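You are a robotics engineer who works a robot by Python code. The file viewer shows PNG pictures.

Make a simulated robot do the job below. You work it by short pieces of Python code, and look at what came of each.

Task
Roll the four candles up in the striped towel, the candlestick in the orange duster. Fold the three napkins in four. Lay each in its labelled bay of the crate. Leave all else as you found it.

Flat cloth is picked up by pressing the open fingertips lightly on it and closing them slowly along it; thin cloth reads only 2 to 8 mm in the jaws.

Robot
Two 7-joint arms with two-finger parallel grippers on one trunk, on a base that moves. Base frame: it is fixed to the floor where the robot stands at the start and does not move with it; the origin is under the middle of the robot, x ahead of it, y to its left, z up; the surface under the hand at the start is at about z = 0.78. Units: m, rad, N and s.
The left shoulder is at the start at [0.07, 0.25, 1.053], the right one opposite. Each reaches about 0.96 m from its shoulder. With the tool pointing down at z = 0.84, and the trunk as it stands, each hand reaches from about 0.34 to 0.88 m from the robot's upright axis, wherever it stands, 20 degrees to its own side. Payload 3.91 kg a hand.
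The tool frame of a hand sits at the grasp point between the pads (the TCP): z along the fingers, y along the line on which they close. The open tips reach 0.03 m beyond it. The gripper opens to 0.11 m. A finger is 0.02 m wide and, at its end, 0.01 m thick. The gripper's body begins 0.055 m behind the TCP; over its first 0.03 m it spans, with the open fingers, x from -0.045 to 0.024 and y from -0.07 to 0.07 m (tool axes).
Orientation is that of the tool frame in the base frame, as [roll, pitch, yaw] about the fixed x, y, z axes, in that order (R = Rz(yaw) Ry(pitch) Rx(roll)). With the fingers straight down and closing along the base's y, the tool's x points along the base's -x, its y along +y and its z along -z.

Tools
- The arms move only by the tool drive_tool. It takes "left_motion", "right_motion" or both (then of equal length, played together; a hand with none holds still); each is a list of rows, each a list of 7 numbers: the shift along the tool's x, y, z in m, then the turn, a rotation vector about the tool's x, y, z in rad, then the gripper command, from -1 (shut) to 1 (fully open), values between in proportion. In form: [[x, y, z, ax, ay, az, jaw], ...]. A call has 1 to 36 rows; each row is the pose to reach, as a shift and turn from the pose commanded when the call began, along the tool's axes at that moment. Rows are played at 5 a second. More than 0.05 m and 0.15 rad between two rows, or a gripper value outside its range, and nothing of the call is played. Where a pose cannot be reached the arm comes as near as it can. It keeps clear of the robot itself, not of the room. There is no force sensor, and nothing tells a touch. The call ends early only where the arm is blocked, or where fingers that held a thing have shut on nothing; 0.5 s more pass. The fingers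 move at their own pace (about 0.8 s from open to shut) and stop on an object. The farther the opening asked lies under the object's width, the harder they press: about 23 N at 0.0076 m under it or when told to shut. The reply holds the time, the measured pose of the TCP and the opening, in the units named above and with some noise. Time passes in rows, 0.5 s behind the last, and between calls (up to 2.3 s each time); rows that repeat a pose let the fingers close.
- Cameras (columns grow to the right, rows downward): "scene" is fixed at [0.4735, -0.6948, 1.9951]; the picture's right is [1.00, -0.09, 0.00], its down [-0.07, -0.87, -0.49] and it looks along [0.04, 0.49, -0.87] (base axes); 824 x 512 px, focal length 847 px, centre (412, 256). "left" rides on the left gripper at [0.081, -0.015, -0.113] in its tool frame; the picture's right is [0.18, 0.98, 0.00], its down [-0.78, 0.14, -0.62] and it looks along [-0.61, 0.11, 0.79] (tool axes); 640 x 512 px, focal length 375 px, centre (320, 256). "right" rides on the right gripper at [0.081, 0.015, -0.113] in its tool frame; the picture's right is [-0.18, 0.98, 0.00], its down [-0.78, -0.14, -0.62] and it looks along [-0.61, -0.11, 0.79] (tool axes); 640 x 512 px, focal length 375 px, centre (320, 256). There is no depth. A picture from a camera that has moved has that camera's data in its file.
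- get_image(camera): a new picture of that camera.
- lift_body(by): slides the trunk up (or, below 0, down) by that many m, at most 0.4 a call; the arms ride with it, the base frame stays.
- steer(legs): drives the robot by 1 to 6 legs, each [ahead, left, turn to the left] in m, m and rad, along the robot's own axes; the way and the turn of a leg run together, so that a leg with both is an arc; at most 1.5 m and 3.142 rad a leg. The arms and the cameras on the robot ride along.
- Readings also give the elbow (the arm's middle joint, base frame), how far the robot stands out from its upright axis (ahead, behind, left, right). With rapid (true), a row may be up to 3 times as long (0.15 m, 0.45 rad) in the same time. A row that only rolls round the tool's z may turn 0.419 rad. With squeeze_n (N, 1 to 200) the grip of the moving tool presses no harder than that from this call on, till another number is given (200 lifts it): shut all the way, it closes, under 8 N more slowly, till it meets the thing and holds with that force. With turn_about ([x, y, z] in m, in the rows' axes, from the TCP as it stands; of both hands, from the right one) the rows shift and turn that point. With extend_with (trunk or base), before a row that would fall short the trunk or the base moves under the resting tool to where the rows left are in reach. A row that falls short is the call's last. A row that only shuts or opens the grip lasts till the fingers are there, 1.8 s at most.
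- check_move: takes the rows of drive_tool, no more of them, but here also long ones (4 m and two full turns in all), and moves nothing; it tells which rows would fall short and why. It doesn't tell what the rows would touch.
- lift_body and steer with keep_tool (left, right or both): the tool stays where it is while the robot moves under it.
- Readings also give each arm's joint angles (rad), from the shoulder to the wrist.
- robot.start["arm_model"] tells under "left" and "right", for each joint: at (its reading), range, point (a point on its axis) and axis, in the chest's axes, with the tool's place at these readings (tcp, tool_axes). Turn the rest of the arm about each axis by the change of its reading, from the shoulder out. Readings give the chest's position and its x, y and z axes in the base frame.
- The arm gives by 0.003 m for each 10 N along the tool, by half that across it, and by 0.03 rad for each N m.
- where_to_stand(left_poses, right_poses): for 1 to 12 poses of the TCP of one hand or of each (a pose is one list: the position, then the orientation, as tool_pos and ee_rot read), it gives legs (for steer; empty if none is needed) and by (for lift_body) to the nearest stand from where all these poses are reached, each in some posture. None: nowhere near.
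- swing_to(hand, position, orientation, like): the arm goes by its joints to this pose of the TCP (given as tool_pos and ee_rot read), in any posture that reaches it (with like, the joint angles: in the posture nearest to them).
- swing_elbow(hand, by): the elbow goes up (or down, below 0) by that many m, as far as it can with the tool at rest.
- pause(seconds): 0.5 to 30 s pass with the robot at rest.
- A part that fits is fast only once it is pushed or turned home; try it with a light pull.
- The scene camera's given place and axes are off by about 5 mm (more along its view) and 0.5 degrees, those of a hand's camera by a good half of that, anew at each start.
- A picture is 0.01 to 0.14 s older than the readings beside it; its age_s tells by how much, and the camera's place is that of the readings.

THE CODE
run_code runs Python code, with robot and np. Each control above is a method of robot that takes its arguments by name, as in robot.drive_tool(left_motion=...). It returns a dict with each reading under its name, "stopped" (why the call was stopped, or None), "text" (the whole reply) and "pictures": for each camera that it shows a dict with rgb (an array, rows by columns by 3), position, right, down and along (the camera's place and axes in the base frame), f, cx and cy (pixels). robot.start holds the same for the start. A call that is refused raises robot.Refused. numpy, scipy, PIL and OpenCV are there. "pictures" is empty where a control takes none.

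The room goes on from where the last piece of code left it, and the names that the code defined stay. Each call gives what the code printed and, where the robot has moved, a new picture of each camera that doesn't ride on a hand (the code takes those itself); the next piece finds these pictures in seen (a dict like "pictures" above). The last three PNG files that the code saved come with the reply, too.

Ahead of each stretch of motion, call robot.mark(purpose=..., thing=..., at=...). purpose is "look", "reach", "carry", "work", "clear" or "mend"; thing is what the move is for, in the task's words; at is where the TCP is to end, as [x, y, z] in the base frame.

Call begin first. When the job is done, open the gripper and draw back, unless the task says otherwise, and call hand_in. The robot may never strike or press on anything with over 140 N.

Request:
begin()

```text
The code runs in /workdir/runs/start0.
time: 0.0
left_tool_pos: [0.6921, 0.0314, 1.0881]
left_ee_rot: [-3.142, 0.005, 3.136]
left_opening: 0.1099
left_joint angles: [2.016, 0.161, -1.756, 1.018, 1.997, -1.705, 0.84]
left_elbow: [0.4311, 0.2939, 1.2211]
right_tool_pos: [0.4232, -0.3885, 1.0062]
right_ee_rot: [3.14, -0.003, 3.142]
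right_opening: 0.1099
right_joint angles: [2.464, 1.323, -2.129, 2.15, -1.234, 1.724, -2.349]
right_elbow: [0.1499, -0.6338, 1.1349]
trunk travel left (down, up): [-0.488, 0.452]
robot x, y, heading: [-0.0018, -0.003, 0.004]
stands out: [0.75, 0.29, 0.37, 0.71]
chest position: [0.0039, -0.0016, 1.0524]
chest axes: [[1.0, 0.0, -0.0037], [0.0, 1.0, 0.0015], [0.0037, -0.0015, 1.0]]
at 0 s; pictures: scene
```

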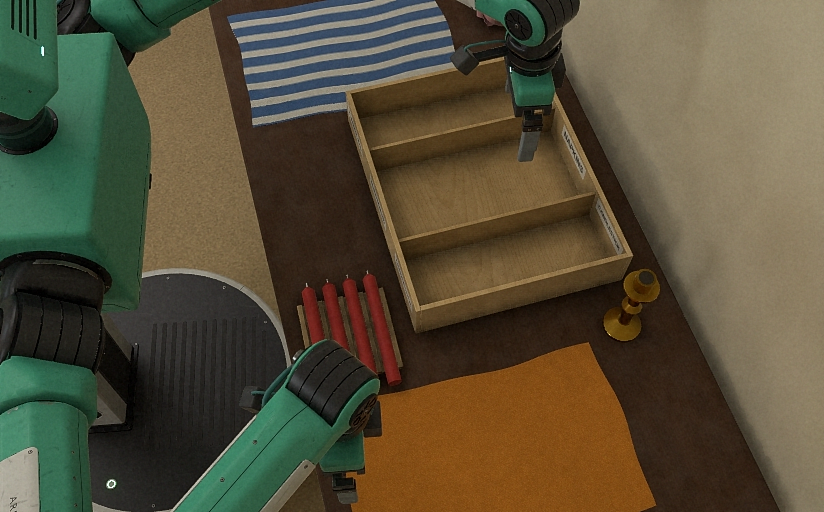

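```python
from PIL import Image
import json
print(robot.start.keys())
print(robot.start['arm_model'])
P={}
for c in ['scene','left','right']:
    r=robot.get_image(camera=c)
    p=r['pictures'][c]
    P[c]=p
    print(c,{k:v for k,v in p.items() if k!='rgb'})
    im=Image.fromarray(p['rgb'])
    im.resize((im.width*2,im.height*2),Image.LANCZOS).save(f'{c}0.png')
```

```text
dict_keys(['stopped', 'text', 'time', 'left_tool_pos', 'left_ee_rot', 'left_opening', 'left_joint angles', 'left_elbow', 'right_tool_pos', 'right_ee_rot', 'right_opening', 'right_joint angles', 'right_elbow', 'trunk travel left (down, up)', 'robot x, y, heading', 'stands out', 'chest position', 'chest axes', 'pictures', 'arm_model'])
{'left': {'at': [2.01638, 0.1604, -1.75598, 1.01753, 1.99613, -1.70466, 0.83985], 'range': [[-1.15192, 2.96706], [-0.40143, 2.56563], [-2.56563, 2.56563], [0.03491, 2.51327], [-2.86234, 2.86234], [-2.00713, 2.00713], [-3.00197, 3.00197]], 'point': [[0.0661, 0.176, 0.0003], [0.0661, 0.2516, 0.0002], [0.1728, 0.2709, 0.0516], [0.4262, 0.2963, 0.1697], [0.5167, 0.2215, 0.1949], [0.6816, 0.0349, 0.231], [0.6823, 0.0348, 0.176]], 'axis': [[0.0, -1.0, 0.0015], [-0.4343, 0.0014, 0.9008], [-0.8892, -0.1604, -0.4285], [0.4004, 0.1804, -0.8984], [-0.6556, 0.7414, -0.1433], [-0.7484, -0.6632, -0.0074], [-0.0121, 0.0025, 0.9999]], 'slides': [False, False, False, False, False, False, False], 'tcp': [0.6839, 0.0345, 0.041], 'tool_axes': [[-0.9999, 0.006, -0.0121], [0.006, 1.0, -0.0024], [0.0121, -0.0025, -0.9999]]}, 'right': {'at': [2.46388, 1.32296, -2.13017, 2.14937, -1.23325, 1.72404, -2.34921], 'range': [[-1.15192, 2.96706], [-0.40143, 2.56563], [-2.56563, 2.56563], [0.03491, 2.51327], [-2.86234, 2.86234], [-2.00713, 2.00713], [-3.00197, 3.00197]], 'point': [[0.0661, -0.1728, 0.0008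], [0.0661, -0.2484, 0.001], [0.0845, -0.3647, 0.0241], [0.1459, -0.6319, 0.0844], [0.2406, -0.5624, 0.1093], [0.4149, -0.3852, 0.1482], [0.4152, -0.3853, 0.0932]], 'axis': [[0.0, -1.0, 0.0015], [0.7813, -0.001, -0.6241], [0.1531, -0.9692, 0.1931], [-0.3412, 0.1316, 0.9307], [0.6928, 0.7044, 0.1544], [-0.7125, 0.7017, -0.0045], [0.0045, -0.0019, -1.0]], 'slides': [False, False, False, False, False, False, False], 'tcp': [0.4158, -0.3855, -0.0418], 'tool_axes': [[-1.0, -0.0006, -0.0045], [-0.0006, 1.0, -0.0019], [0.0045, -0.0019, -1.0]]}}
scene {'position': array([ 0.4735, -0.6948,  1.9951]), 'right': array([ 0.9963, -0.0854,  0.    ]), 'down': array([-0.0742, -0.8662, -0.4942]), 'along': array([ 0.0422,  0.4924, -0.8693]), 'f': 846.8, 'cx': 412.0, 'cy': 256.0, 'age_s': 0.107}
left {'position': array([0.6103, 0.0164, 1.2004]), 'right': array([-0.1729,  0.9849,  0.0017]), 'down': array([0.7739, 0.1349, 0.6188]), 'along': array([ 0.6092,  0.1083, -0.7855]), 'f': 375.0, 'cx': 320.0, 'cy': 256.0, 'age_s': 0.134}
right {'position': array([ 0.3425, -0.3745,  1.1185]), 'right': array([0.177 , 0.9842, 0.0022]), 'down': array([ 0.7781, -0.1413,  0.6121]), 'along': array([ 0.6027, -0.1065, -0.7908]), 'f': 375.0, 'cx': 320.0, 'cy': 256.0, 'age_s': 0.13}
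at 0 s; pictures: scene0.png, left0.png, right0.png
```

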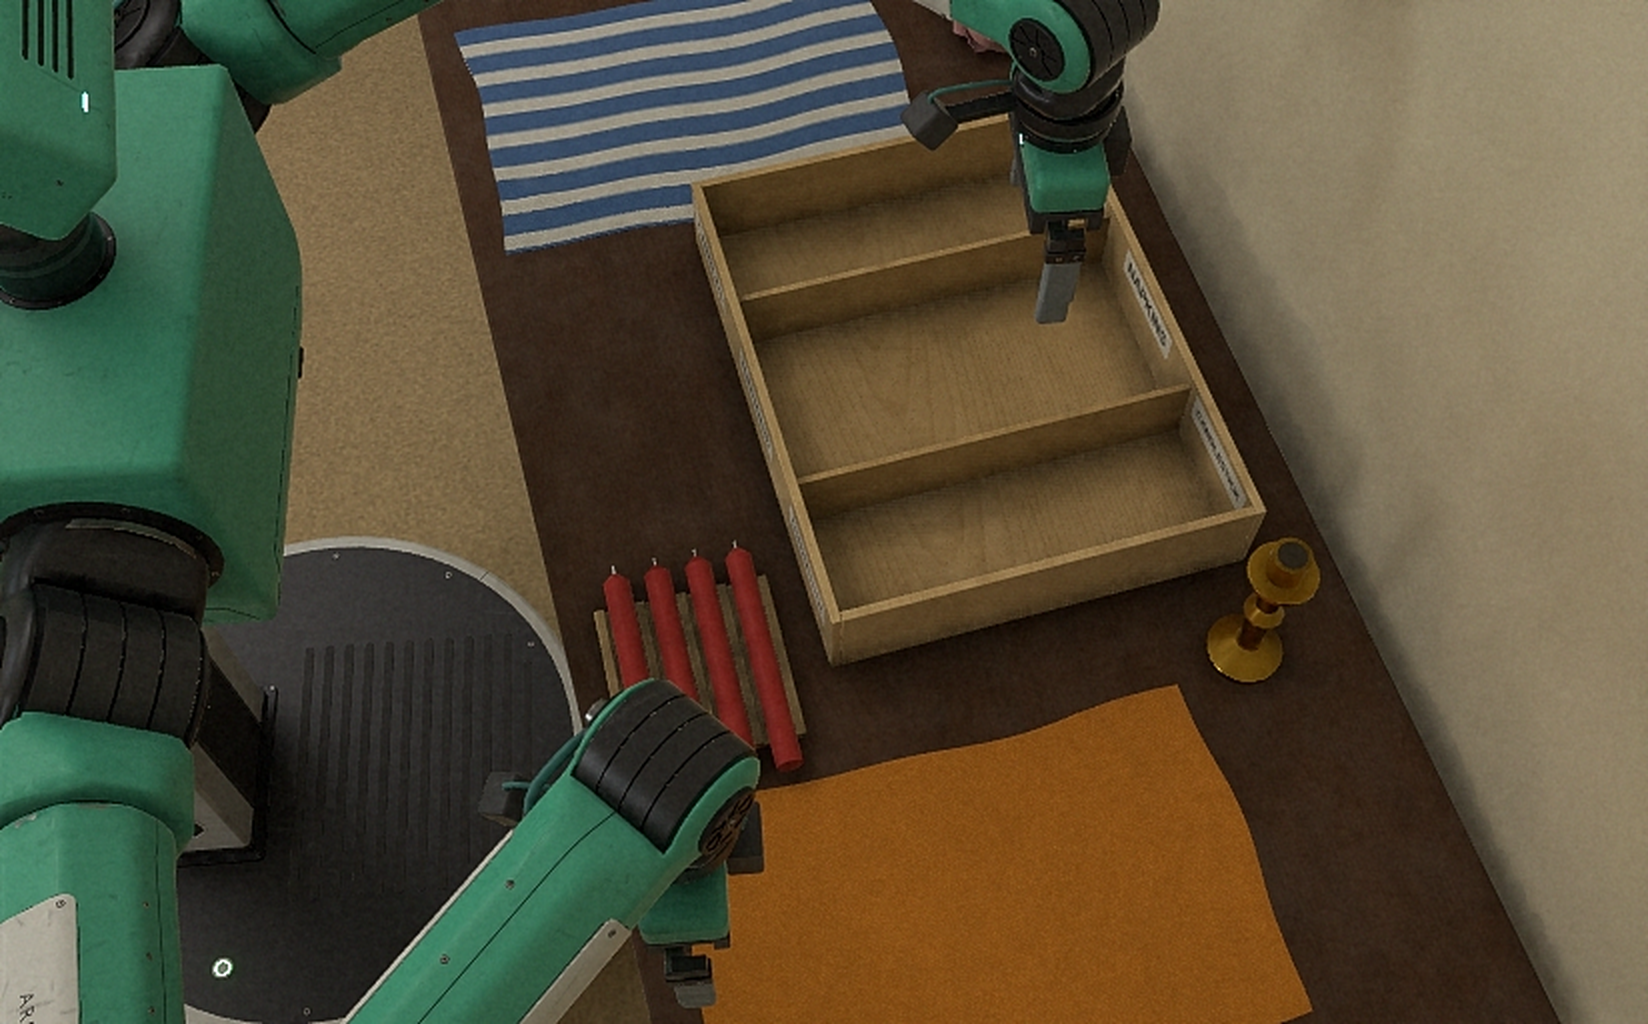

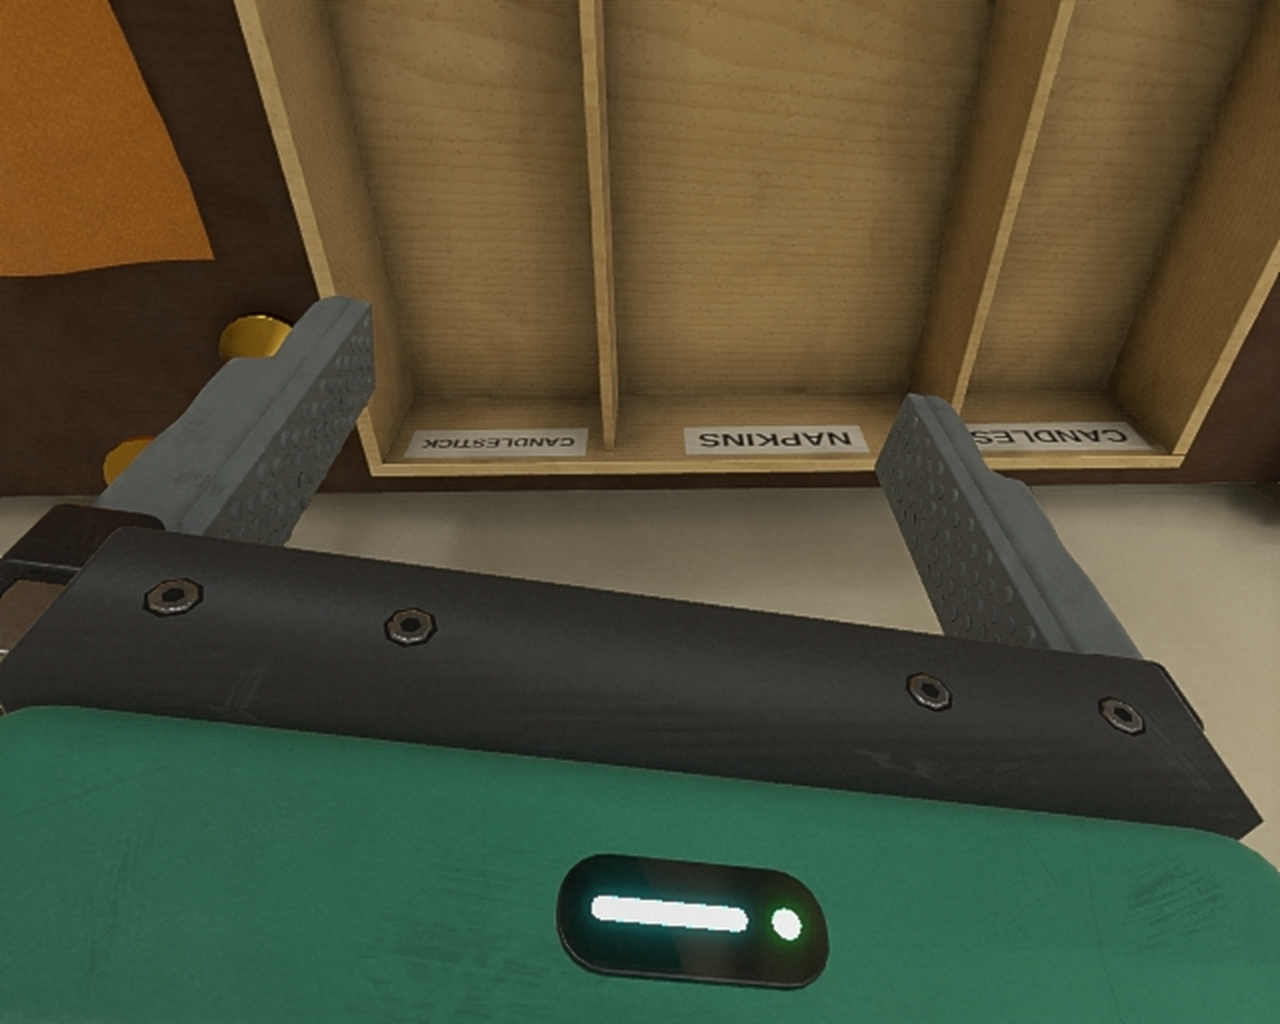

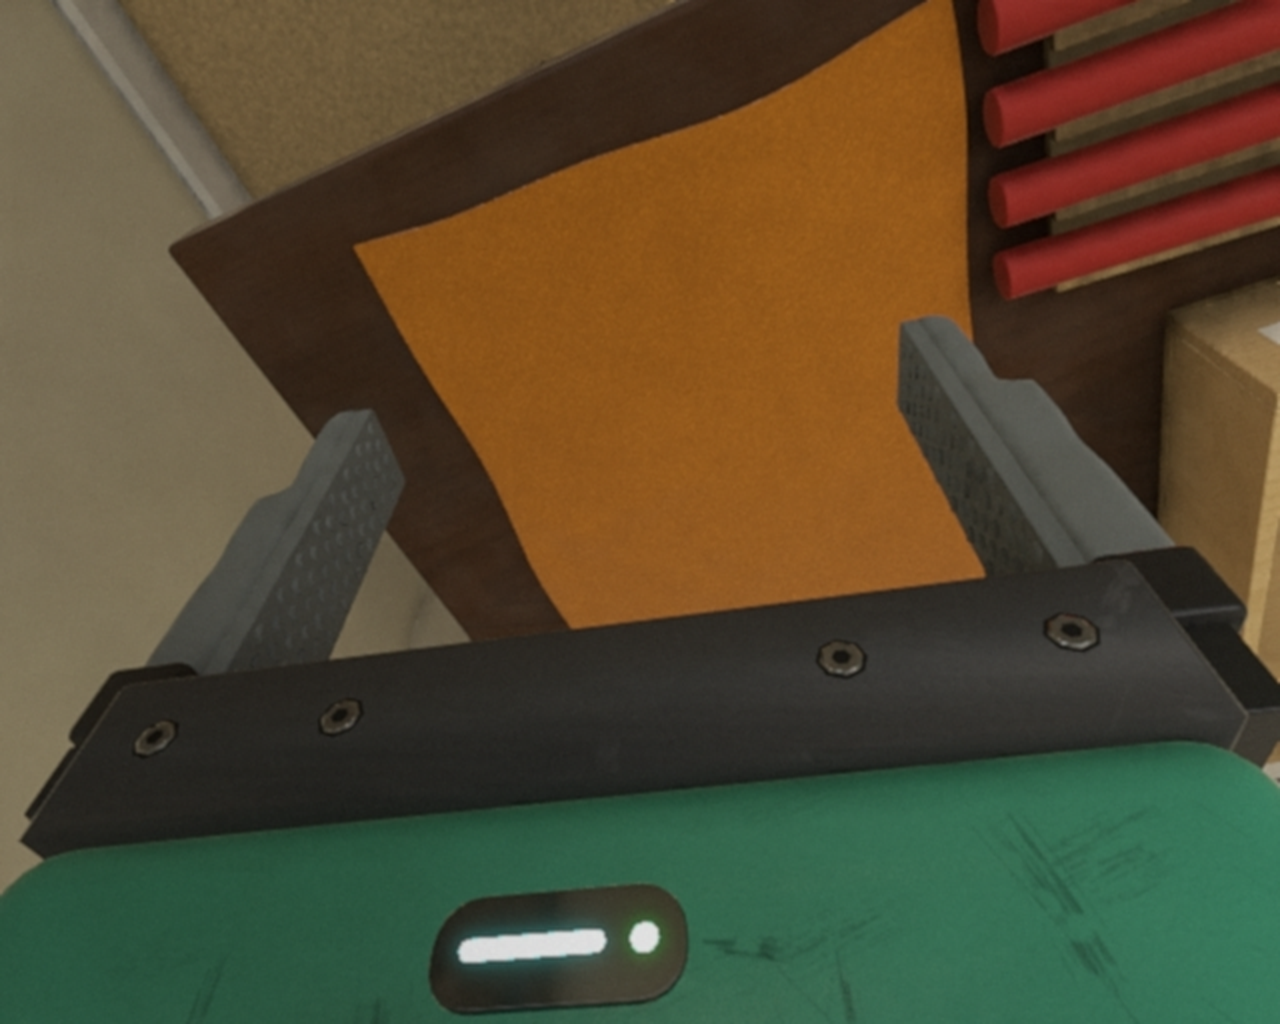

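```python
import cv2
from scipy.spatial.transform import Rotation as Rot, Slerp
from PIL import ImageDraw
np.set_printoptions(precision=4,suppress=True)
def ray(p,u,v):
    d=np.array(p['along'])+np.array(p['right'])*(u-p['cx'])/p['f']+np.array(p['down'])*(v-p['cy'])/p['f']
    return np.array(p['position']),d/np.linalg.norm(d)
def bp(p,u,v,z=0.78):
    o,d=ray(p,u,v); return o+d*(z-o[2])/d[2]
def proj(p,X):
    X=np.asarray(X,float)-np.array(p['position'])
    zz=X@np.array(p['along'])
    return np.stack([p['cx']+p['f']*(X@np.array(p['right']))/zz,p['cy']+p['f']*(X@np.array(p['down']))/zz],-1)
def tri(obs):
    A=np.zeros((3,3));b=np.zeros(3)
    for p,u,v in obs:
        o,d=ray(p,u,v);M=np.eye(3)-np.outer(d,d);A+=M;b+=M@o
    X=np.linalg.solve(A,b)
    return X,[np.round(proj(p,X)-[u,v],1) for p,u,v in obs]
def ortho(p,xr,yr,z=0.78,s=1000,name=None,grid=0.05):
    # picture: up = +x, left = +y
    H=int((xr[1]-xr[0])*s);W=int((yr[1]-yr[0])*s)
    X,Y=np.meshgrid(xr[1]-np.arange(H)/s,yr[1]-np.arange(W)/s,indexing='ij')
    Q=np.stack([X,Y,np.full_like(X,z)],-1)
    uv=proj(p,Q).astype(np.float32)
    zz=(Q-np.array(p['position']))@np.array(p['along'])
    uv[zz<=0.01]=-1000
    im=cv2.remap(p['rgb'],uv[...,0]-0.5,uv[...,1]-0.5,cv2.INTER_CUBIC)
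    im=np.clip(255*(im/255.)**0.75,0,255).astype(np.uint8)
    I=Image.fromarray(im);d=ImageDraw.Draw(I,'RGBA')
    if grid:
        for x in np.arange(np.ceil(xr[0]/grid-1e-6)*grid,xr[1],grid):
            r=(xr[1]-x)*s;d.line([0,r,W,r],fill=(255,255,255,60));d.text((2,r-10),f'{x:.2f}',fill=(255,255,0,255))
        for y in np.arange(np.ceil(yr[0]/grid-1e-6)*grid,yr[1],grid):
            c=(yr[1]-y)*s;d.line([c,0,c,H],fill=(255,255,255,60));d.text((c+2,2),f'{y:.2f}',fill=(0,255,255,255))
    if name:I.save(name)
    return I
ortho(P['scene'],(0.2,1.0),(-0.8,0.8),name='o1.png')
ortho(P['right'],(0.2,1.0),(-1.0,0.1),name='o2.png')
ortho(P['left'],(0.4,1.0),(-0.5,0.6),name='o3.png')
```

```text
at 0 s; pictures: o1.png, o2.png, o3.png
```

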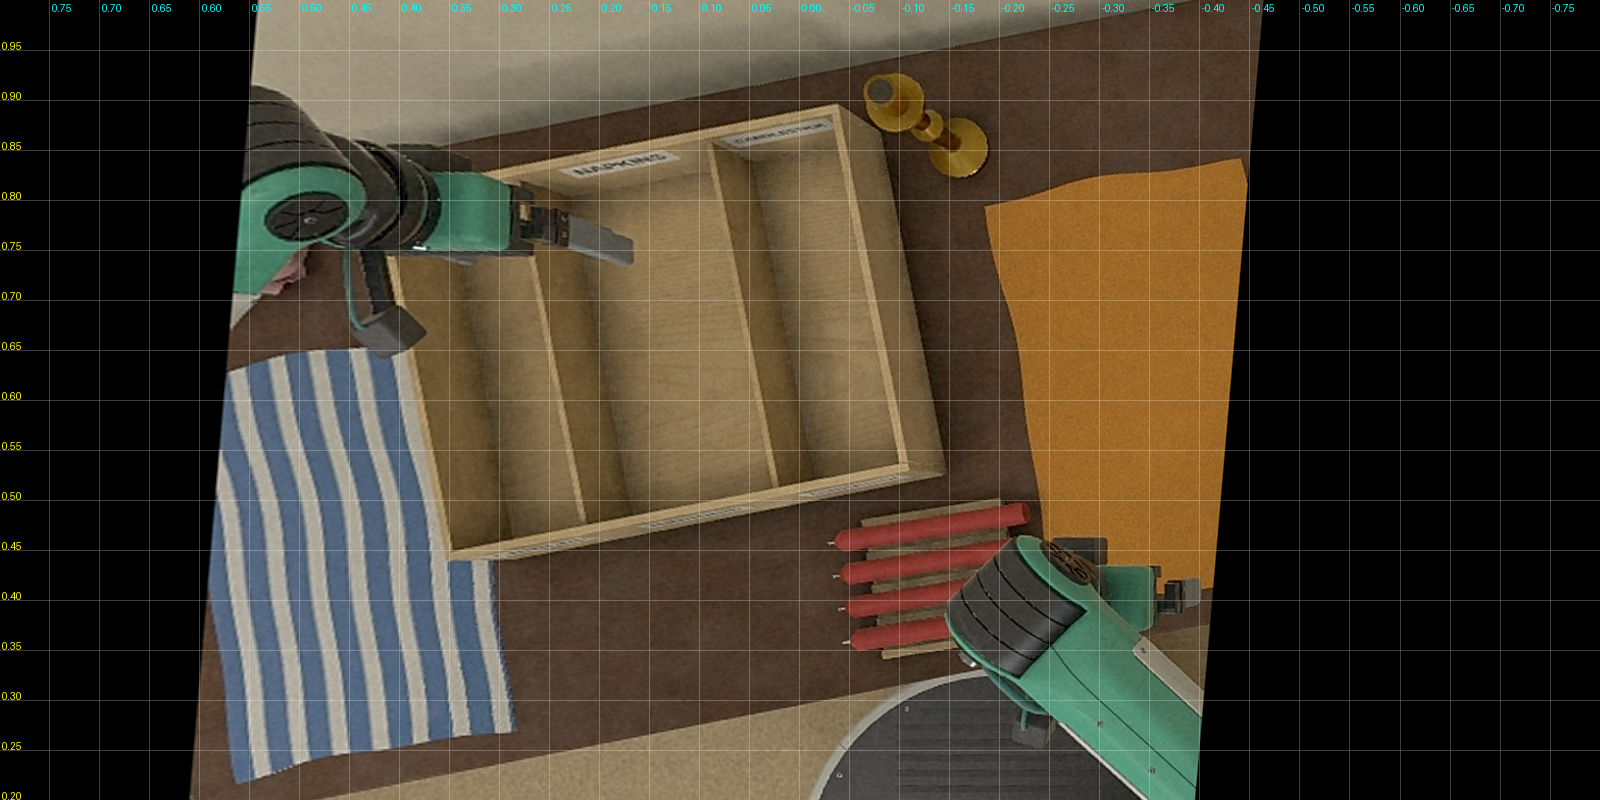

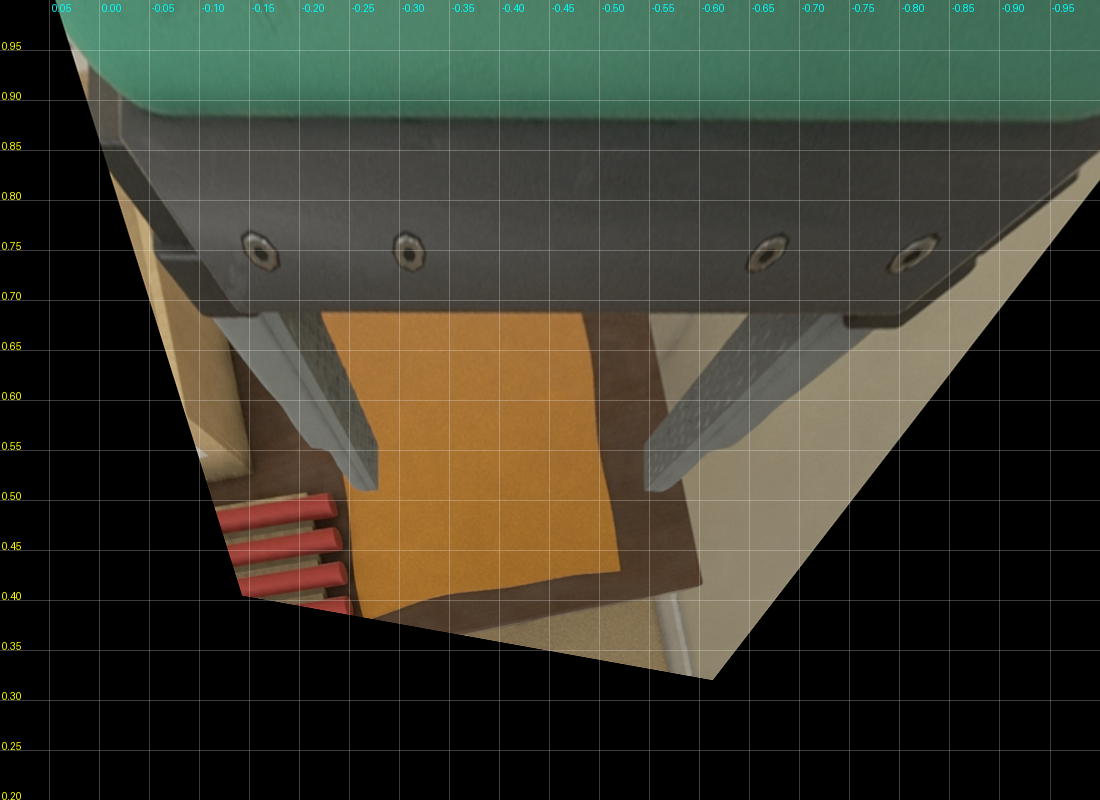

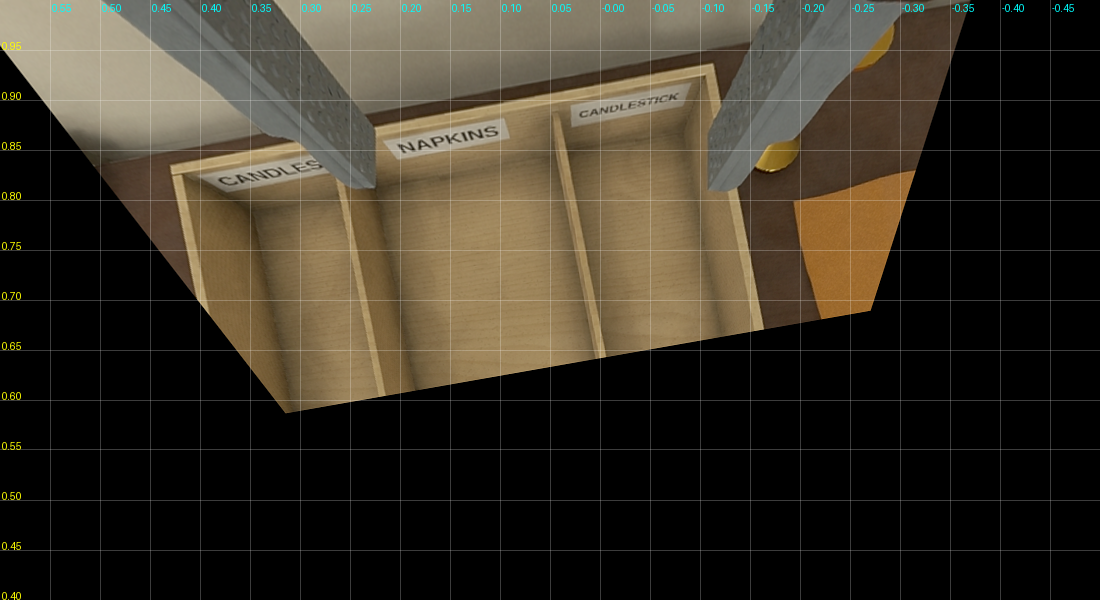

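```python
def avg(c,n=4):
    ps=[robot.get_image(camera=c)['pictures'][c] for i in range(n)]
    p=dict(ps[-1]);p['rgb']=np.mean([q['rgb'] for q in ps],0).round().astype(np.uint8)
    for k in ['position','right','down','along']:p[k]=np.mean([q[k] for q in ps],0)
    return p
def crop(p,box,s=5,name=None,g=0.7,tick=20):
    im=np.clip(255*(p['rgb']/255.)**g,0,255).astype(np.uint8)
    I=Image.fromarray(im).crop(box);I=I.resize((int(I.width*s),int(I.height*s)),Image.BICUBIC)
    d=ImageDraw.Draw(I,'RGBA')
    if tick:
        for u in range(-(-box[0]//tick)*tick,box[2],tick):
            d.line([(u-box[0])*s,0,(u-box[0])*s,8],fill=(255,255,0,255));d.text(((u-box[0])*s+2,8),str(u),fill=(255,255,0,255))
        for v in range(-(-box[1]//tick)*tick,box[3],tick):
            d.line([0,(v-box[1])*s,8,(v-box[1])*s],fill=(255,255,0,255));d.text((10,(v-box[1])*s-4),str(v),fill=(255,255,0,255))
    if name:I.save(name)
    return I
for c in P:P[c]=avg(c,5)
P0=dict(P)
crop(P['scene'],(560,220,700,360),7,'c1.png')
crop(P['scene'],(280,250,440,400),7,'c2.png')
crop(P['scene'],(200,0,580,140),4,'c3.png')
```

```text
at 0 s; pictures: c1.png, c2.png, c3.png
```

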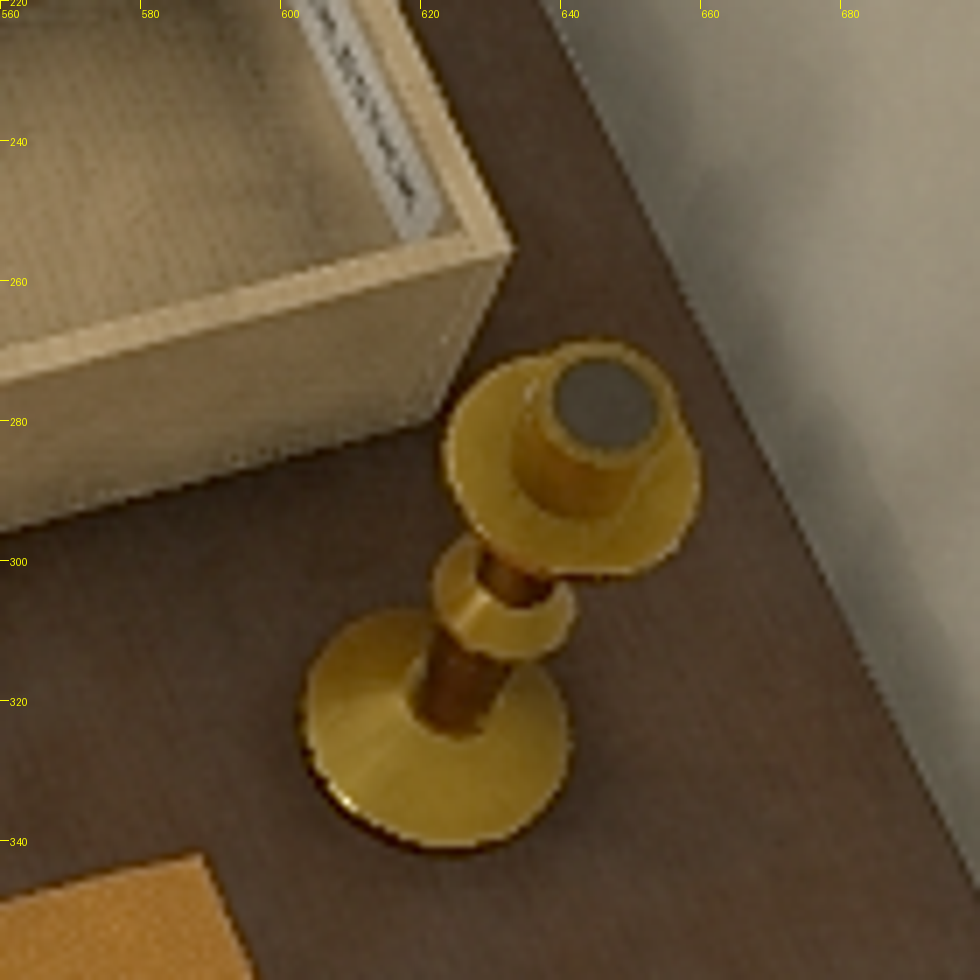

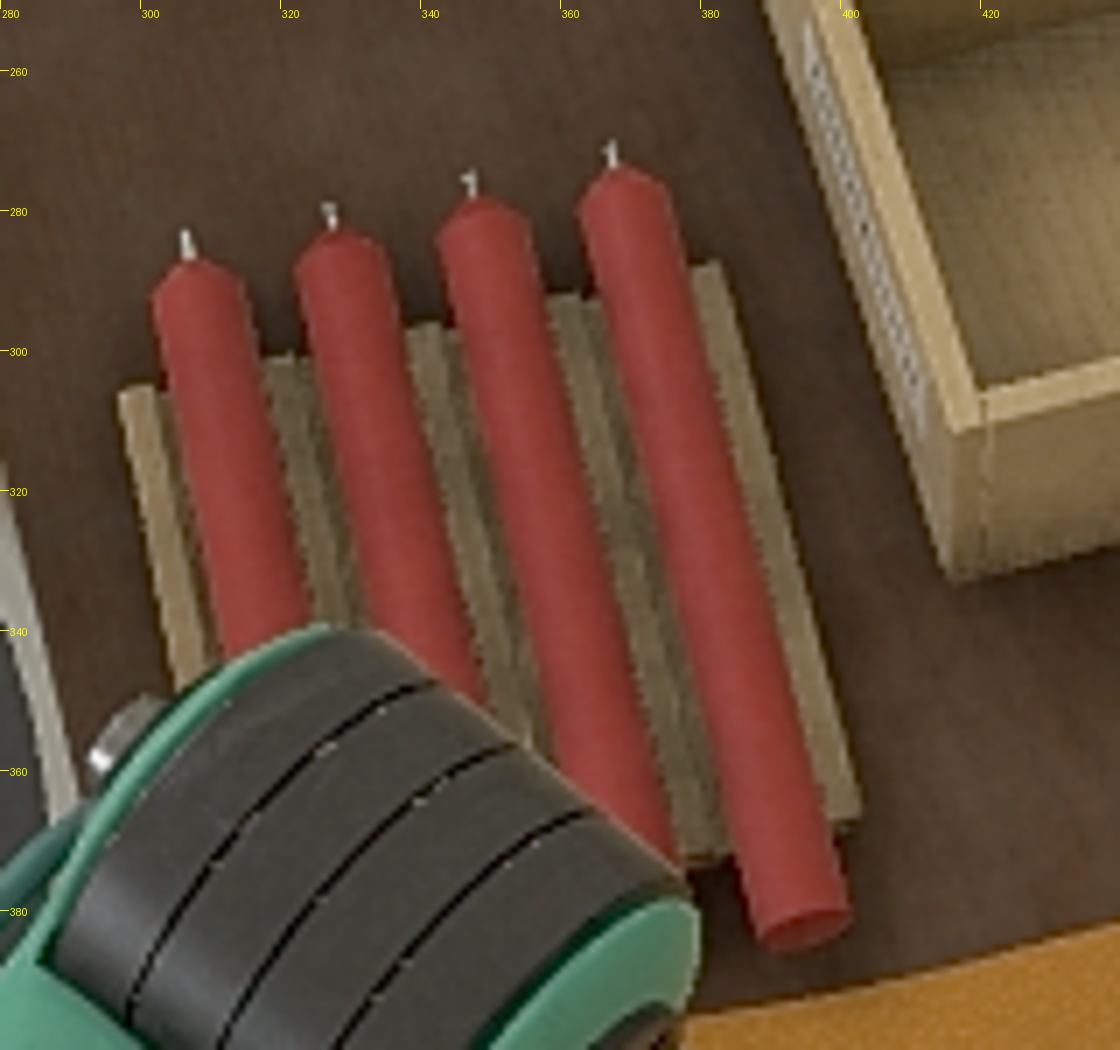

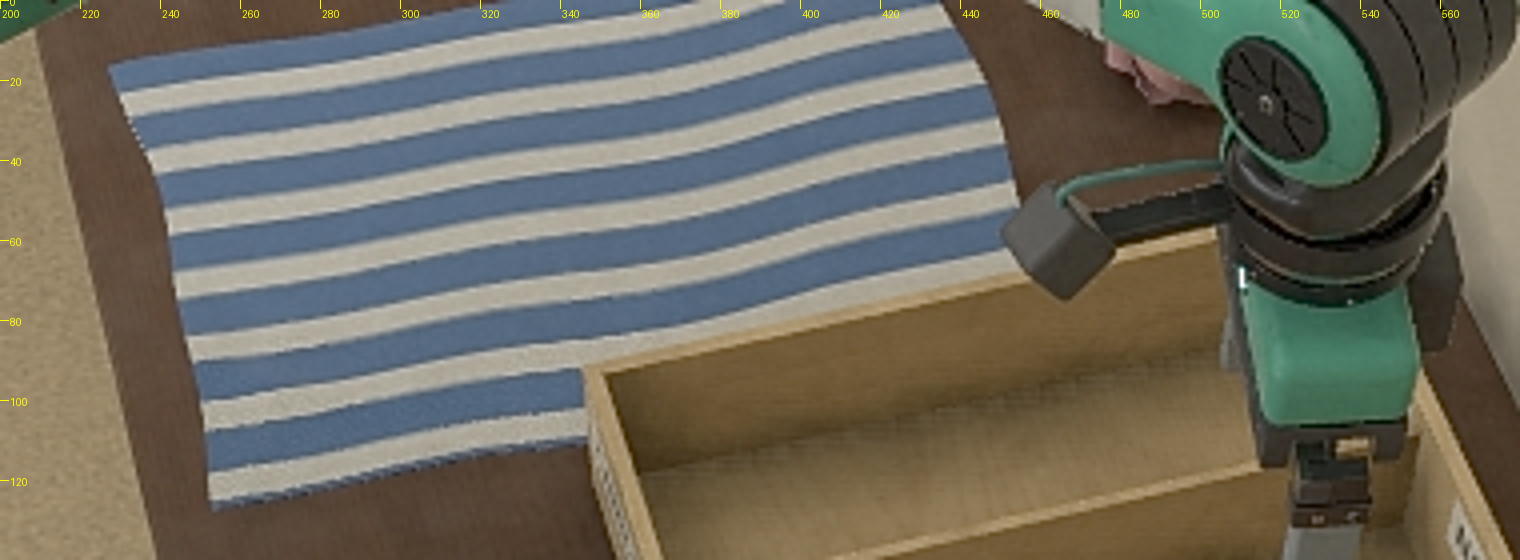

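```python
S,L,R=P['scene'],P['left'],P['right']
crop(L,(60,100,260,260),6,'c1.png')
crop(R,(460,0,640,220),5,'c2.png')
print('duster far-left corner',tri([(S,588.8,342),(L,107.5,130)]))
print('crate far right top',tri([(S,633.2,255),(L,185.5,238)]))
print('crate near right bottom',tri([(S,416.5,333),(R,584,157)]))
print('crate near right top',tri([(S,416,311.5),(R,637,196)]))
print('candle4 butt',tri([(S,394.5,382.5),(R,501,138)]))
TH=0.194
def uv(X):
    c,s=np.cos(TH),np.sin(TH);X=np.asarray(X);return np.array([c*X[0]+s*X[1],-s*X[0]+c*X[1],X[2]])
for nm,p,px,z in [('edge',S,(209,8),.78),('edge',S,(240,140),.78),('edge',S,(291,366),.78),('edge',S,(325,510),.78),('edge',R,(84.5,124),.78),('edge',R,(345,0),.78),('back',S,(637,220),.78),('back',S,(780,510),.78),('back',L,(10,248),.78),('back',L,(600,241),.78)]:
    print(nm,bp(p,*px,z),uv(bp(p,*px,z)))
```

```text
duster far-left corner (array([ 0.793 , -0.1878,  0.7904]), [array([ 0.9, -0.4]), array([-0.3, -1.5])])
crate far right top (array([ 0.8653, -0.0851,  0.8715]), [array([ 0.3, -0.2]), array([-0.2, -0.5])])
crate near right bottom (array([ 0.5287, -0.1481,  0.7784]), [array([0.8, 1.7]), array([ 3.9, -1. ])])
crate near right top (array([ 0.5282, -0.1483,  0.8552]), [array([1.3, 2.1]), array([ 6. , -1.6])])
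candle4 butt (array([ 0.4871, -0.2361,  0.7988]), [array([0.4, 2.5]), array([ 4.8, -0.5])])
edge [0.1802 0.5907 0.78  ] [0.2907 0.5449 0.78  ]
edge [0.2461 0.2578 0.78  ] [0.2912 0.2055 0.78  ]
edge [ 0.3306 -0.1844  0.78  ] [ 0.2888 -0.2447  0.78  ]
edge [ 0.3751 -0.4066  0.78  ] [ 0.2897 -0.4713  0.78  ]
edge [ 0.4156 -0.6012  0.78  ] [ 0.2919 -0.67    0.78  ]
edge [ 0.3658 -0.3589  0.78  ] [ 0.2898 -0.4227  0.78  ]
back [0.9177 0.0308 0.78  ] [ 0.9064 -0.1467  0.78  ]
back [ 1.0143 -0.4614  0.78  ] [ 0.9064 -0.6483  0.78  ]
back [ 0.9968 -0.356   0.78  ] [ 0.9095 -0.5415  0.78  ]
back [0.8437 0.452  0.78  ] [0.915  0.2809 0.78  ]
at 0 s; pictures: c1.png, c2.png
```

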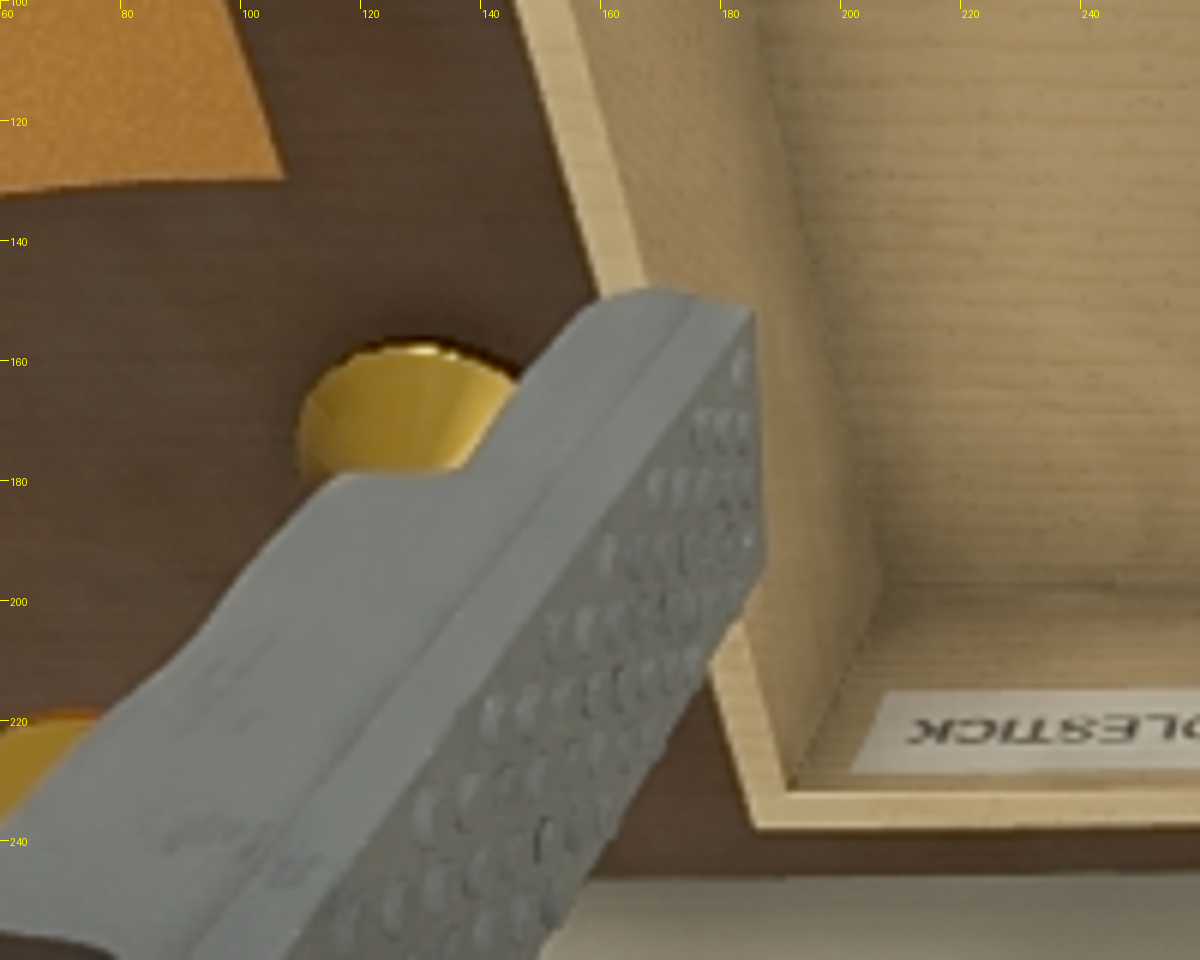

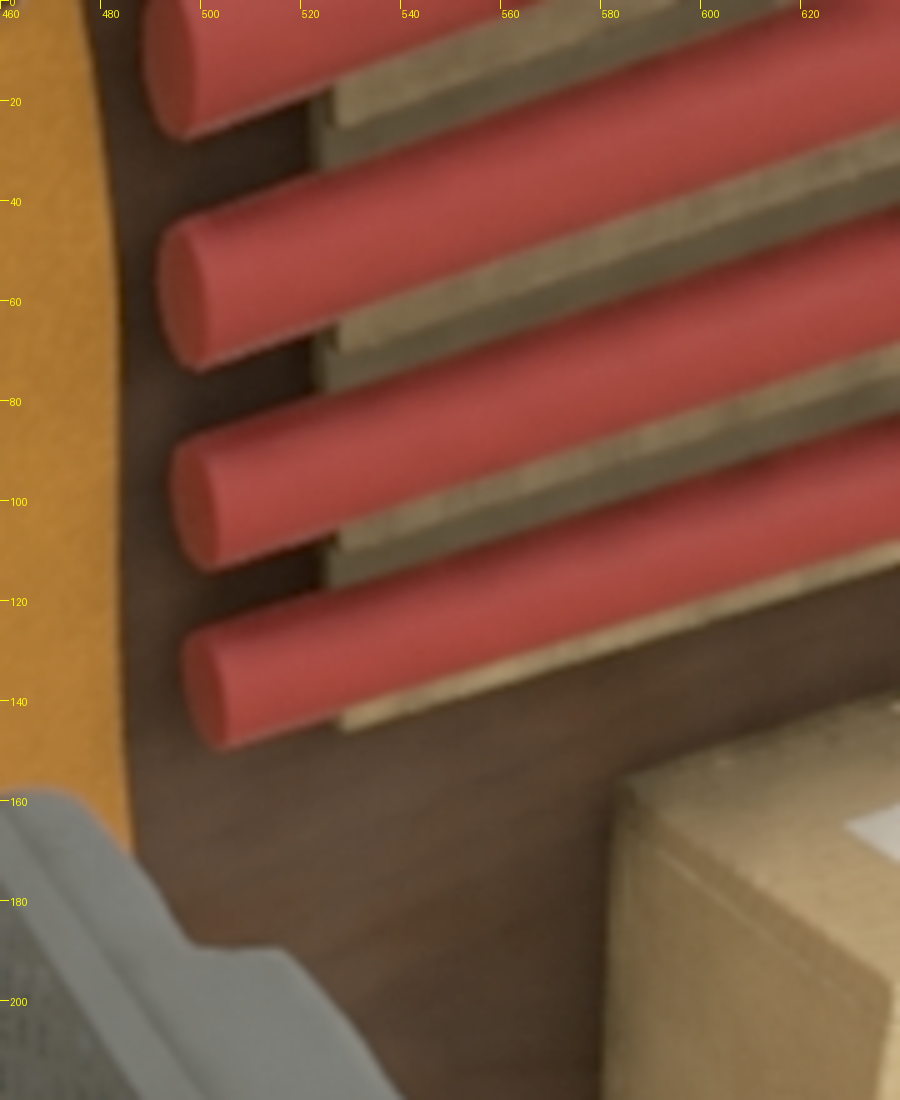

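```python
from scipy.optimize import least_squares
RT=Rot.from_euler('z',TH)
def B(u,v=None,z=None):
    X=np.array([u,v,z],float) if v is not None else np.asarray(u,float)
    return RT.apply(X)
def T(X): return RT.inv().apply(np.asarray(X,float))
DOWN=Rot.from_matrix(np.diag([-1.,1,-1]))
def ori(yaw=0,pitch=0,roll=0):
    # table axes, degrees: yaw about z first, then roll about u, then pitch about v (pitch>0: body leans to +u)
    return RT*Rot.from_euler('y',pitch,degrees=True)*Rot.from_euler('x',roll,degrees=True)*Rot.from_euler('z',yaw,degrees=True)*DOWN
AM=robot.start['arm_model']
def fk(h,q):
    m=AM[h];R_=np.eye(3);t=np.zeros(3);pts=[]
    for i in range(7):
        a=np.array(m['axis'][i]);a=a/np.linalg.norm(a);p=np.array(m['point'][i])
        pts.append(R_@p+t)
        Ri=Rot.from_rotvec(a*(q[i]-m['at'][i])).as_matrix()
        t=t+R_@(p-Ri@p);R_=R_@Ri
    return R_@np.array(m['tcp'])+t,R_@np.array(m['tool_axes']).T,np.array(pts)
def ik(h,pos,Rm,q0,w=0.01):
    rg=np.array(AM[h]['range']);q0=np.clip(q0,rg[:,0]+.021,rg[:,1]-.021)
    def f(q):
        p,R_,_=fk(h,q)
        return np.r_[(p-pos),0.3*Rot.from_matrix(R_@Rm.T).as_rotvec(),w*0.1*(q-q0)]
    r=least_squares(f,q0,bounds=(rg[:,0]+.02,rg[:,1]-.02))
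    return r.x,np.linalg.norm(r.fun[:6])
def ik_at(h,stand,zc,p,Rr,q0):
    # stand=(u,v,heading in table axes)
    Rb=Rot.from_euler('z',TH+stand[2]);c=B(stand[0],stand[1],zc)+Rb.apply([0.0055,0,0])
    return ik(h,Rb.inv().apply(B(p)-c),(Rb.inv()*Rr).as_matrix(),q0)
def state():
    return robot.get_image(camera='scene')
def meas(n=6):
    rs=[state() for i in range(n)];o={}
    for h in ['left','right']:
        o[h]=(np.mean([r[h+'_tool_pos'] for r in rs],0),Rot.from_euler('xyz',[r[h+'_ee_rot'] for r in rs]).mean(),np.mean([r[h+'_opening'] for r in rs]))
    o['sd']=np.std([r['left_tool_pos']+r['left_ee_rot'][1:2]+[r['left_opening']] if isinstance(r['left_tool_pos'],list) else np.r_[r['left_tool_pos'],r['left_ee_rot'][1],r['left_opening']] for r in rs],0)
    o['r']=rs[-1]
    return o
m=meas(10);print(m['sd'],m['left'][0],m['left'][1].as_euler('xyz'),m['right'][0],m['right'][1].as_euler('xyz'))
for i,(a,b) in enumerate([((307.5,288),None),((327.7,283.5),None),((347.8,279),None),((368,274.5),(394.5,382.5))]):
    print(i,T(bp(S,*a,0.797)), None if b is None else T(bp(S,*b,0.797)))
for px in [(496,6),(496,58),(498.5,101),(501,138)]:print(T(bp(R,*px,0.797)))
for px in [(227,16.5),(253,127.5),(435,0),(454,48),(346,110)]:print('towel',T(bp(S,*px,0.782)))
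for px in [(345.5,91.5),(416,311.5),(633.2,255)]:print('crate',T(bp(S,*px,0.86)))
for stand in [(-0.03,0.1,0),(-0.03,0.2,0),(-0.03,0.3,0)]:
  print(stand)
  for h,p,yaw in [('right',(0.335,-0.22,0.82),90),('right',(0.435,-0.22,0.82),90),('right',(0.42,0.37,0.82),90),('right',(0.52,0.37,0.82),90),('left',(0.335,-0.22,0.82),-90),('left',(0.42,0.37,0.82),-90)]:
    q,e=ik_at(h,stand,1.0524,p,ori(yaw),np.array(AM[h]['at']));print(h,p,yaw,q.round(2),round(e,4))
```

```text
Traceback (most recent call last):
  File "code5", line 41, in <module>
    m=meas(10);print(m['sd'],m['left'][0],m['left'][1].as_euler('xyz'),m['right'][0],m['right'][1].as_euler('xyz'))
  File "code5", line 37, in meas
    o[h]=(np.mean([r[h+'_tool_pos'] for r in rs],0),Rot.from_euler('xyz',[r[h+'_ee_rot'] for r in rs]).mean(),np.mean([r[h+'_opening'] for r in rs]))
                   ~^^^^^^^^^^^^^^^
KeyError: 'left_tool_pos'
at 0 s; pictures: none, as the robot has not moved
```

```python
r=robot.get_image(camera='left');print(r.keys());print(r['text'])
r=robot.check_move(left_motion=[[0,0,0,0,0,0,1]]);print(r)
print([x for x in dir(robot) if not x.startswith('_')])
```

```text
dict_keys(['stopped', 'text', 'taken', 'pictures'])
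taken
{'stopped': None, 'text': 'every row is in reach', 'every row is in reach': '', 'pictures': {}}
['Refused', 'start']
at 0 s; pictures: scene
```

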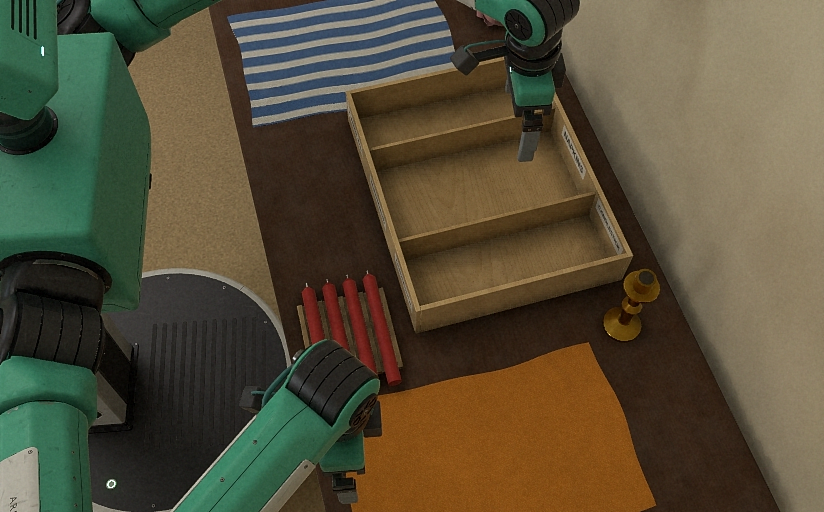

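```python
for h in ['left','right']:
    ps=[robot.get_image(camera=h)['pictures'][h] for i in range(4)]
    for p in ps:print(h,p['position'],p['along'],p['right'])
    Rt=Rot.from_euler('xyz',robot.start[h+'_ee_rot']);tp=np.array(robot.start[h+'_tool_pos'])
    p=P0[h];print(Rt.inv().apply(p['position']-tp),Rt.inv().apply(p['right']),Rt.inv().apply(p['down']),Rt.inv().apply(p['along']))
for i,(a,b) in enumerate([((307.5,288),None),((327.7,283.5),None),((347.8,279),None),((368,274.5),(394.5,382.5))]):
    print(i,T(bp(S,*a,0.797)), None if b is None else T(bp(S,*b,0.797)))
for px in [(496,6),(496,58),(498.5,101),(501,138)]:print(T(bp(R,*px,0.797)))
for px in [(227,16.5),(253,127.5),(435,0),(454,48),(346,110)]:print('towel',T(bp(S,*px,0.782)))
for px in [(345.5,91.5),(416,311.5),(633.2,255)]:print('crate',T(bp(S,*px,0.86)))
for stand in [(-0.03,0.1,0),(-0.03,0.2,0),(-0.03,0.3,0)]:
  print(stand)
  for h,p,yaw in [('right',(0.335,-0.22,0.82),90),('right',(0.435,-0.22,0.82),90),('right',(0.42,0.37,0.82),90),('right',(0.52,0.37,0.82),90),('left',(0.335,-0.22,0.82),-90),('left',(0.42,0.37,0.82),-90)]:
    q,e=ik_at(h,stand,1.0524,p,ori(yaw),np.array(AM[h]['at']));print(h,p,yaw,q.round(2),round(e,4))
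```

```text
left [0.6103 0.0164 1.2004] [ 0.6092  0.1083 -0.7855] [-0.1729  0.9849  0.0017]
left [0.6103 0.0164 1.2004] [ 0.6092  0.1083 -0.7855] [-0.1729  0.9849  0.0017]
left [0.6103 0.0164 1.2004] [ 0.6092  0.1083 -0.7855] [-0.1729  0.9849  0.0017]
left [0.6103 0.0164 1.2004] [ 0.6092  0.1083 -0.7855] [-0.1729  0.9849  0.0017]
[ 0.0812 -0.0154 -0.1127] [ 0.1784  0.9839 -0.0022] [-0.7762  0.1395 -0.6149] [-0.6046  0.1114  0.7886]
right [ 0.3425 -0.3745  1.1185] [ 0.6027 -0.1065 -0.7908] [0.177  0.9842 0.0022]
right [ 0.3425 -0.3745  1.1185] [ 0.6027 -0.1065 -0.7908] [0.177  0.9842 0.0022]
right [ 0.3425 -0.3745  1.1185] [ 0.6027 -0.1065 -0.7908] [0.177  0.9842 0.0022]
right [ 0.3425 -0.3745  1.1185] [ 0.6027 -0.1065 -0.7908] [0.177  0.9842 0.0022]
[ 0.081   0.0142 -0.112 ] [-0.1774  0.9841 -0.0012] [-0.7762 -0.1406 -0.6147] [-0.605  -0.108   0.7888]
0 [ 0.3424 -0.1288  0.797 ] None
1 [ 0.3751 -0.1298  0.797 ] None
2 [ 0.408  -0.1307  0.797 ] None
3 [ 0.4411 -0.1317  0.797 ] [ 0.4331 -0.3209  0.797 ]
[ 0.3311 -0.3237  0.797 ]
[ 0.3658 -0.3269  0.797 ]
[ 0.3994 -0.328   0.797 ]
[ 0.4323 -0.3288  0.797 ]
towel [0.321  0.5101 0.782 ]
towel [0.3188 0.2252 0.782 ]
towel [0.7266 0.4405 0.782 ]
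towel [0.7247 0.3082 0.782 ]
towel [0.4897 0.2181 0.782 ]
crate [0.4884 0.1943 0.86  ]
crate [ 0.4882 -0.2456  0.86  ]
crate [ 0.8372 -0.2452  0.86  ]
(-0.03, 0.1, 0)
right (0.335, -0.22, 0.82) 90 [ 2.15  0.84 -2.55  2.49 -1.87  1.08 -2.98] 0.0925
right (0.435, -0.22, 0.82) 90 [ 2.16  0.79 -2.55  2.37 -1.9   1.01 -2.98] 0.1165
right (0.42, 0.37, 0.82) 90 [ 1.58 -0.32 -1.7   1.36 -1.57  1.44 -2.98] 0.0252
right (0.52, 0.37, 0.82) 90 [ 1.63 -0.29 -1.78  1.26 -1.57  1.33 -2.98] 0.0795
left (0.335, -0.22, 0.82) -90 [ 1.42 -0.38 -1.57  1.41  1.42 -1.55  0.22] 0.033
left (0.42, 0.37, 0.82) -90 [ 1.83  1.04 -2.01  2.21  1.55 -1.33 -0.43] 0.0
(-0.03, 0.2, 0)
right (0.335, -0.22, 0.82) 90 [ 2.09  1.02 -2.55  2.49 -2.    1.26 -2.98] 0.1572
right (0.435, -0.22, 0.82) 90 [ 2.11  0.96 -2.55  2.36 -2.04  1.16 -2.98] 0.1726
right (0.42, 0.37, 0.82) 90 [ 1.59 -0.08 -1.7   1.63 -1.57  1.43 -2.98] 0.0112
right (0.52, 0.37, 0.82) 90 [ 1.67 -0.08 -1.8   1.51 -1.57  1.32 -2.98] 0.0666
left (0.335, -0.22, 0.82) -90 [ 1.41 -0.38 -1.57  1.38  1.4  -1.4   0.18] 0.1167
left (0.42, 0.37, 0.82) -90 [ 1.78  0.77 -1.95  2.19  1.57 -1.3  -0.18] 0.0
(-0.03, 0.3, 0)
right (0.335, -0.22, 0.82) 90 [ 2.03  1.18 -2.55  2.49 -2.14  1.41 -2.98] 0.225
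right (0.435, -0.22, 0.82) 90 [ 2.04  1.1  -2.55  2.3  -2.17  1.24 -2.98] 0.2335
right (0.42, 0.37, 0.82) 90 [ 1.64  0.16 -1.76  1.87 -1.57  1.39 -2.98] 0.0107
right (0.52, 0.37, 0.82) 90 [ 1.73  0.13 -1.88  1.73 -1.57  1.26 -2.98] 0.0655
left (0.335, -0.22, 0.82) -90 [ 1.39 -0.38 -1.57  1.35  1.37 -1.26  0.16] 0.2014
left (0.42, 0.37, 0.82) -90 [ 1.75  0.5  -1.89  2.09  1.59 -1.3  -0.01] 0.0
at 0 s; pictures: none, as the robot has not moved
```

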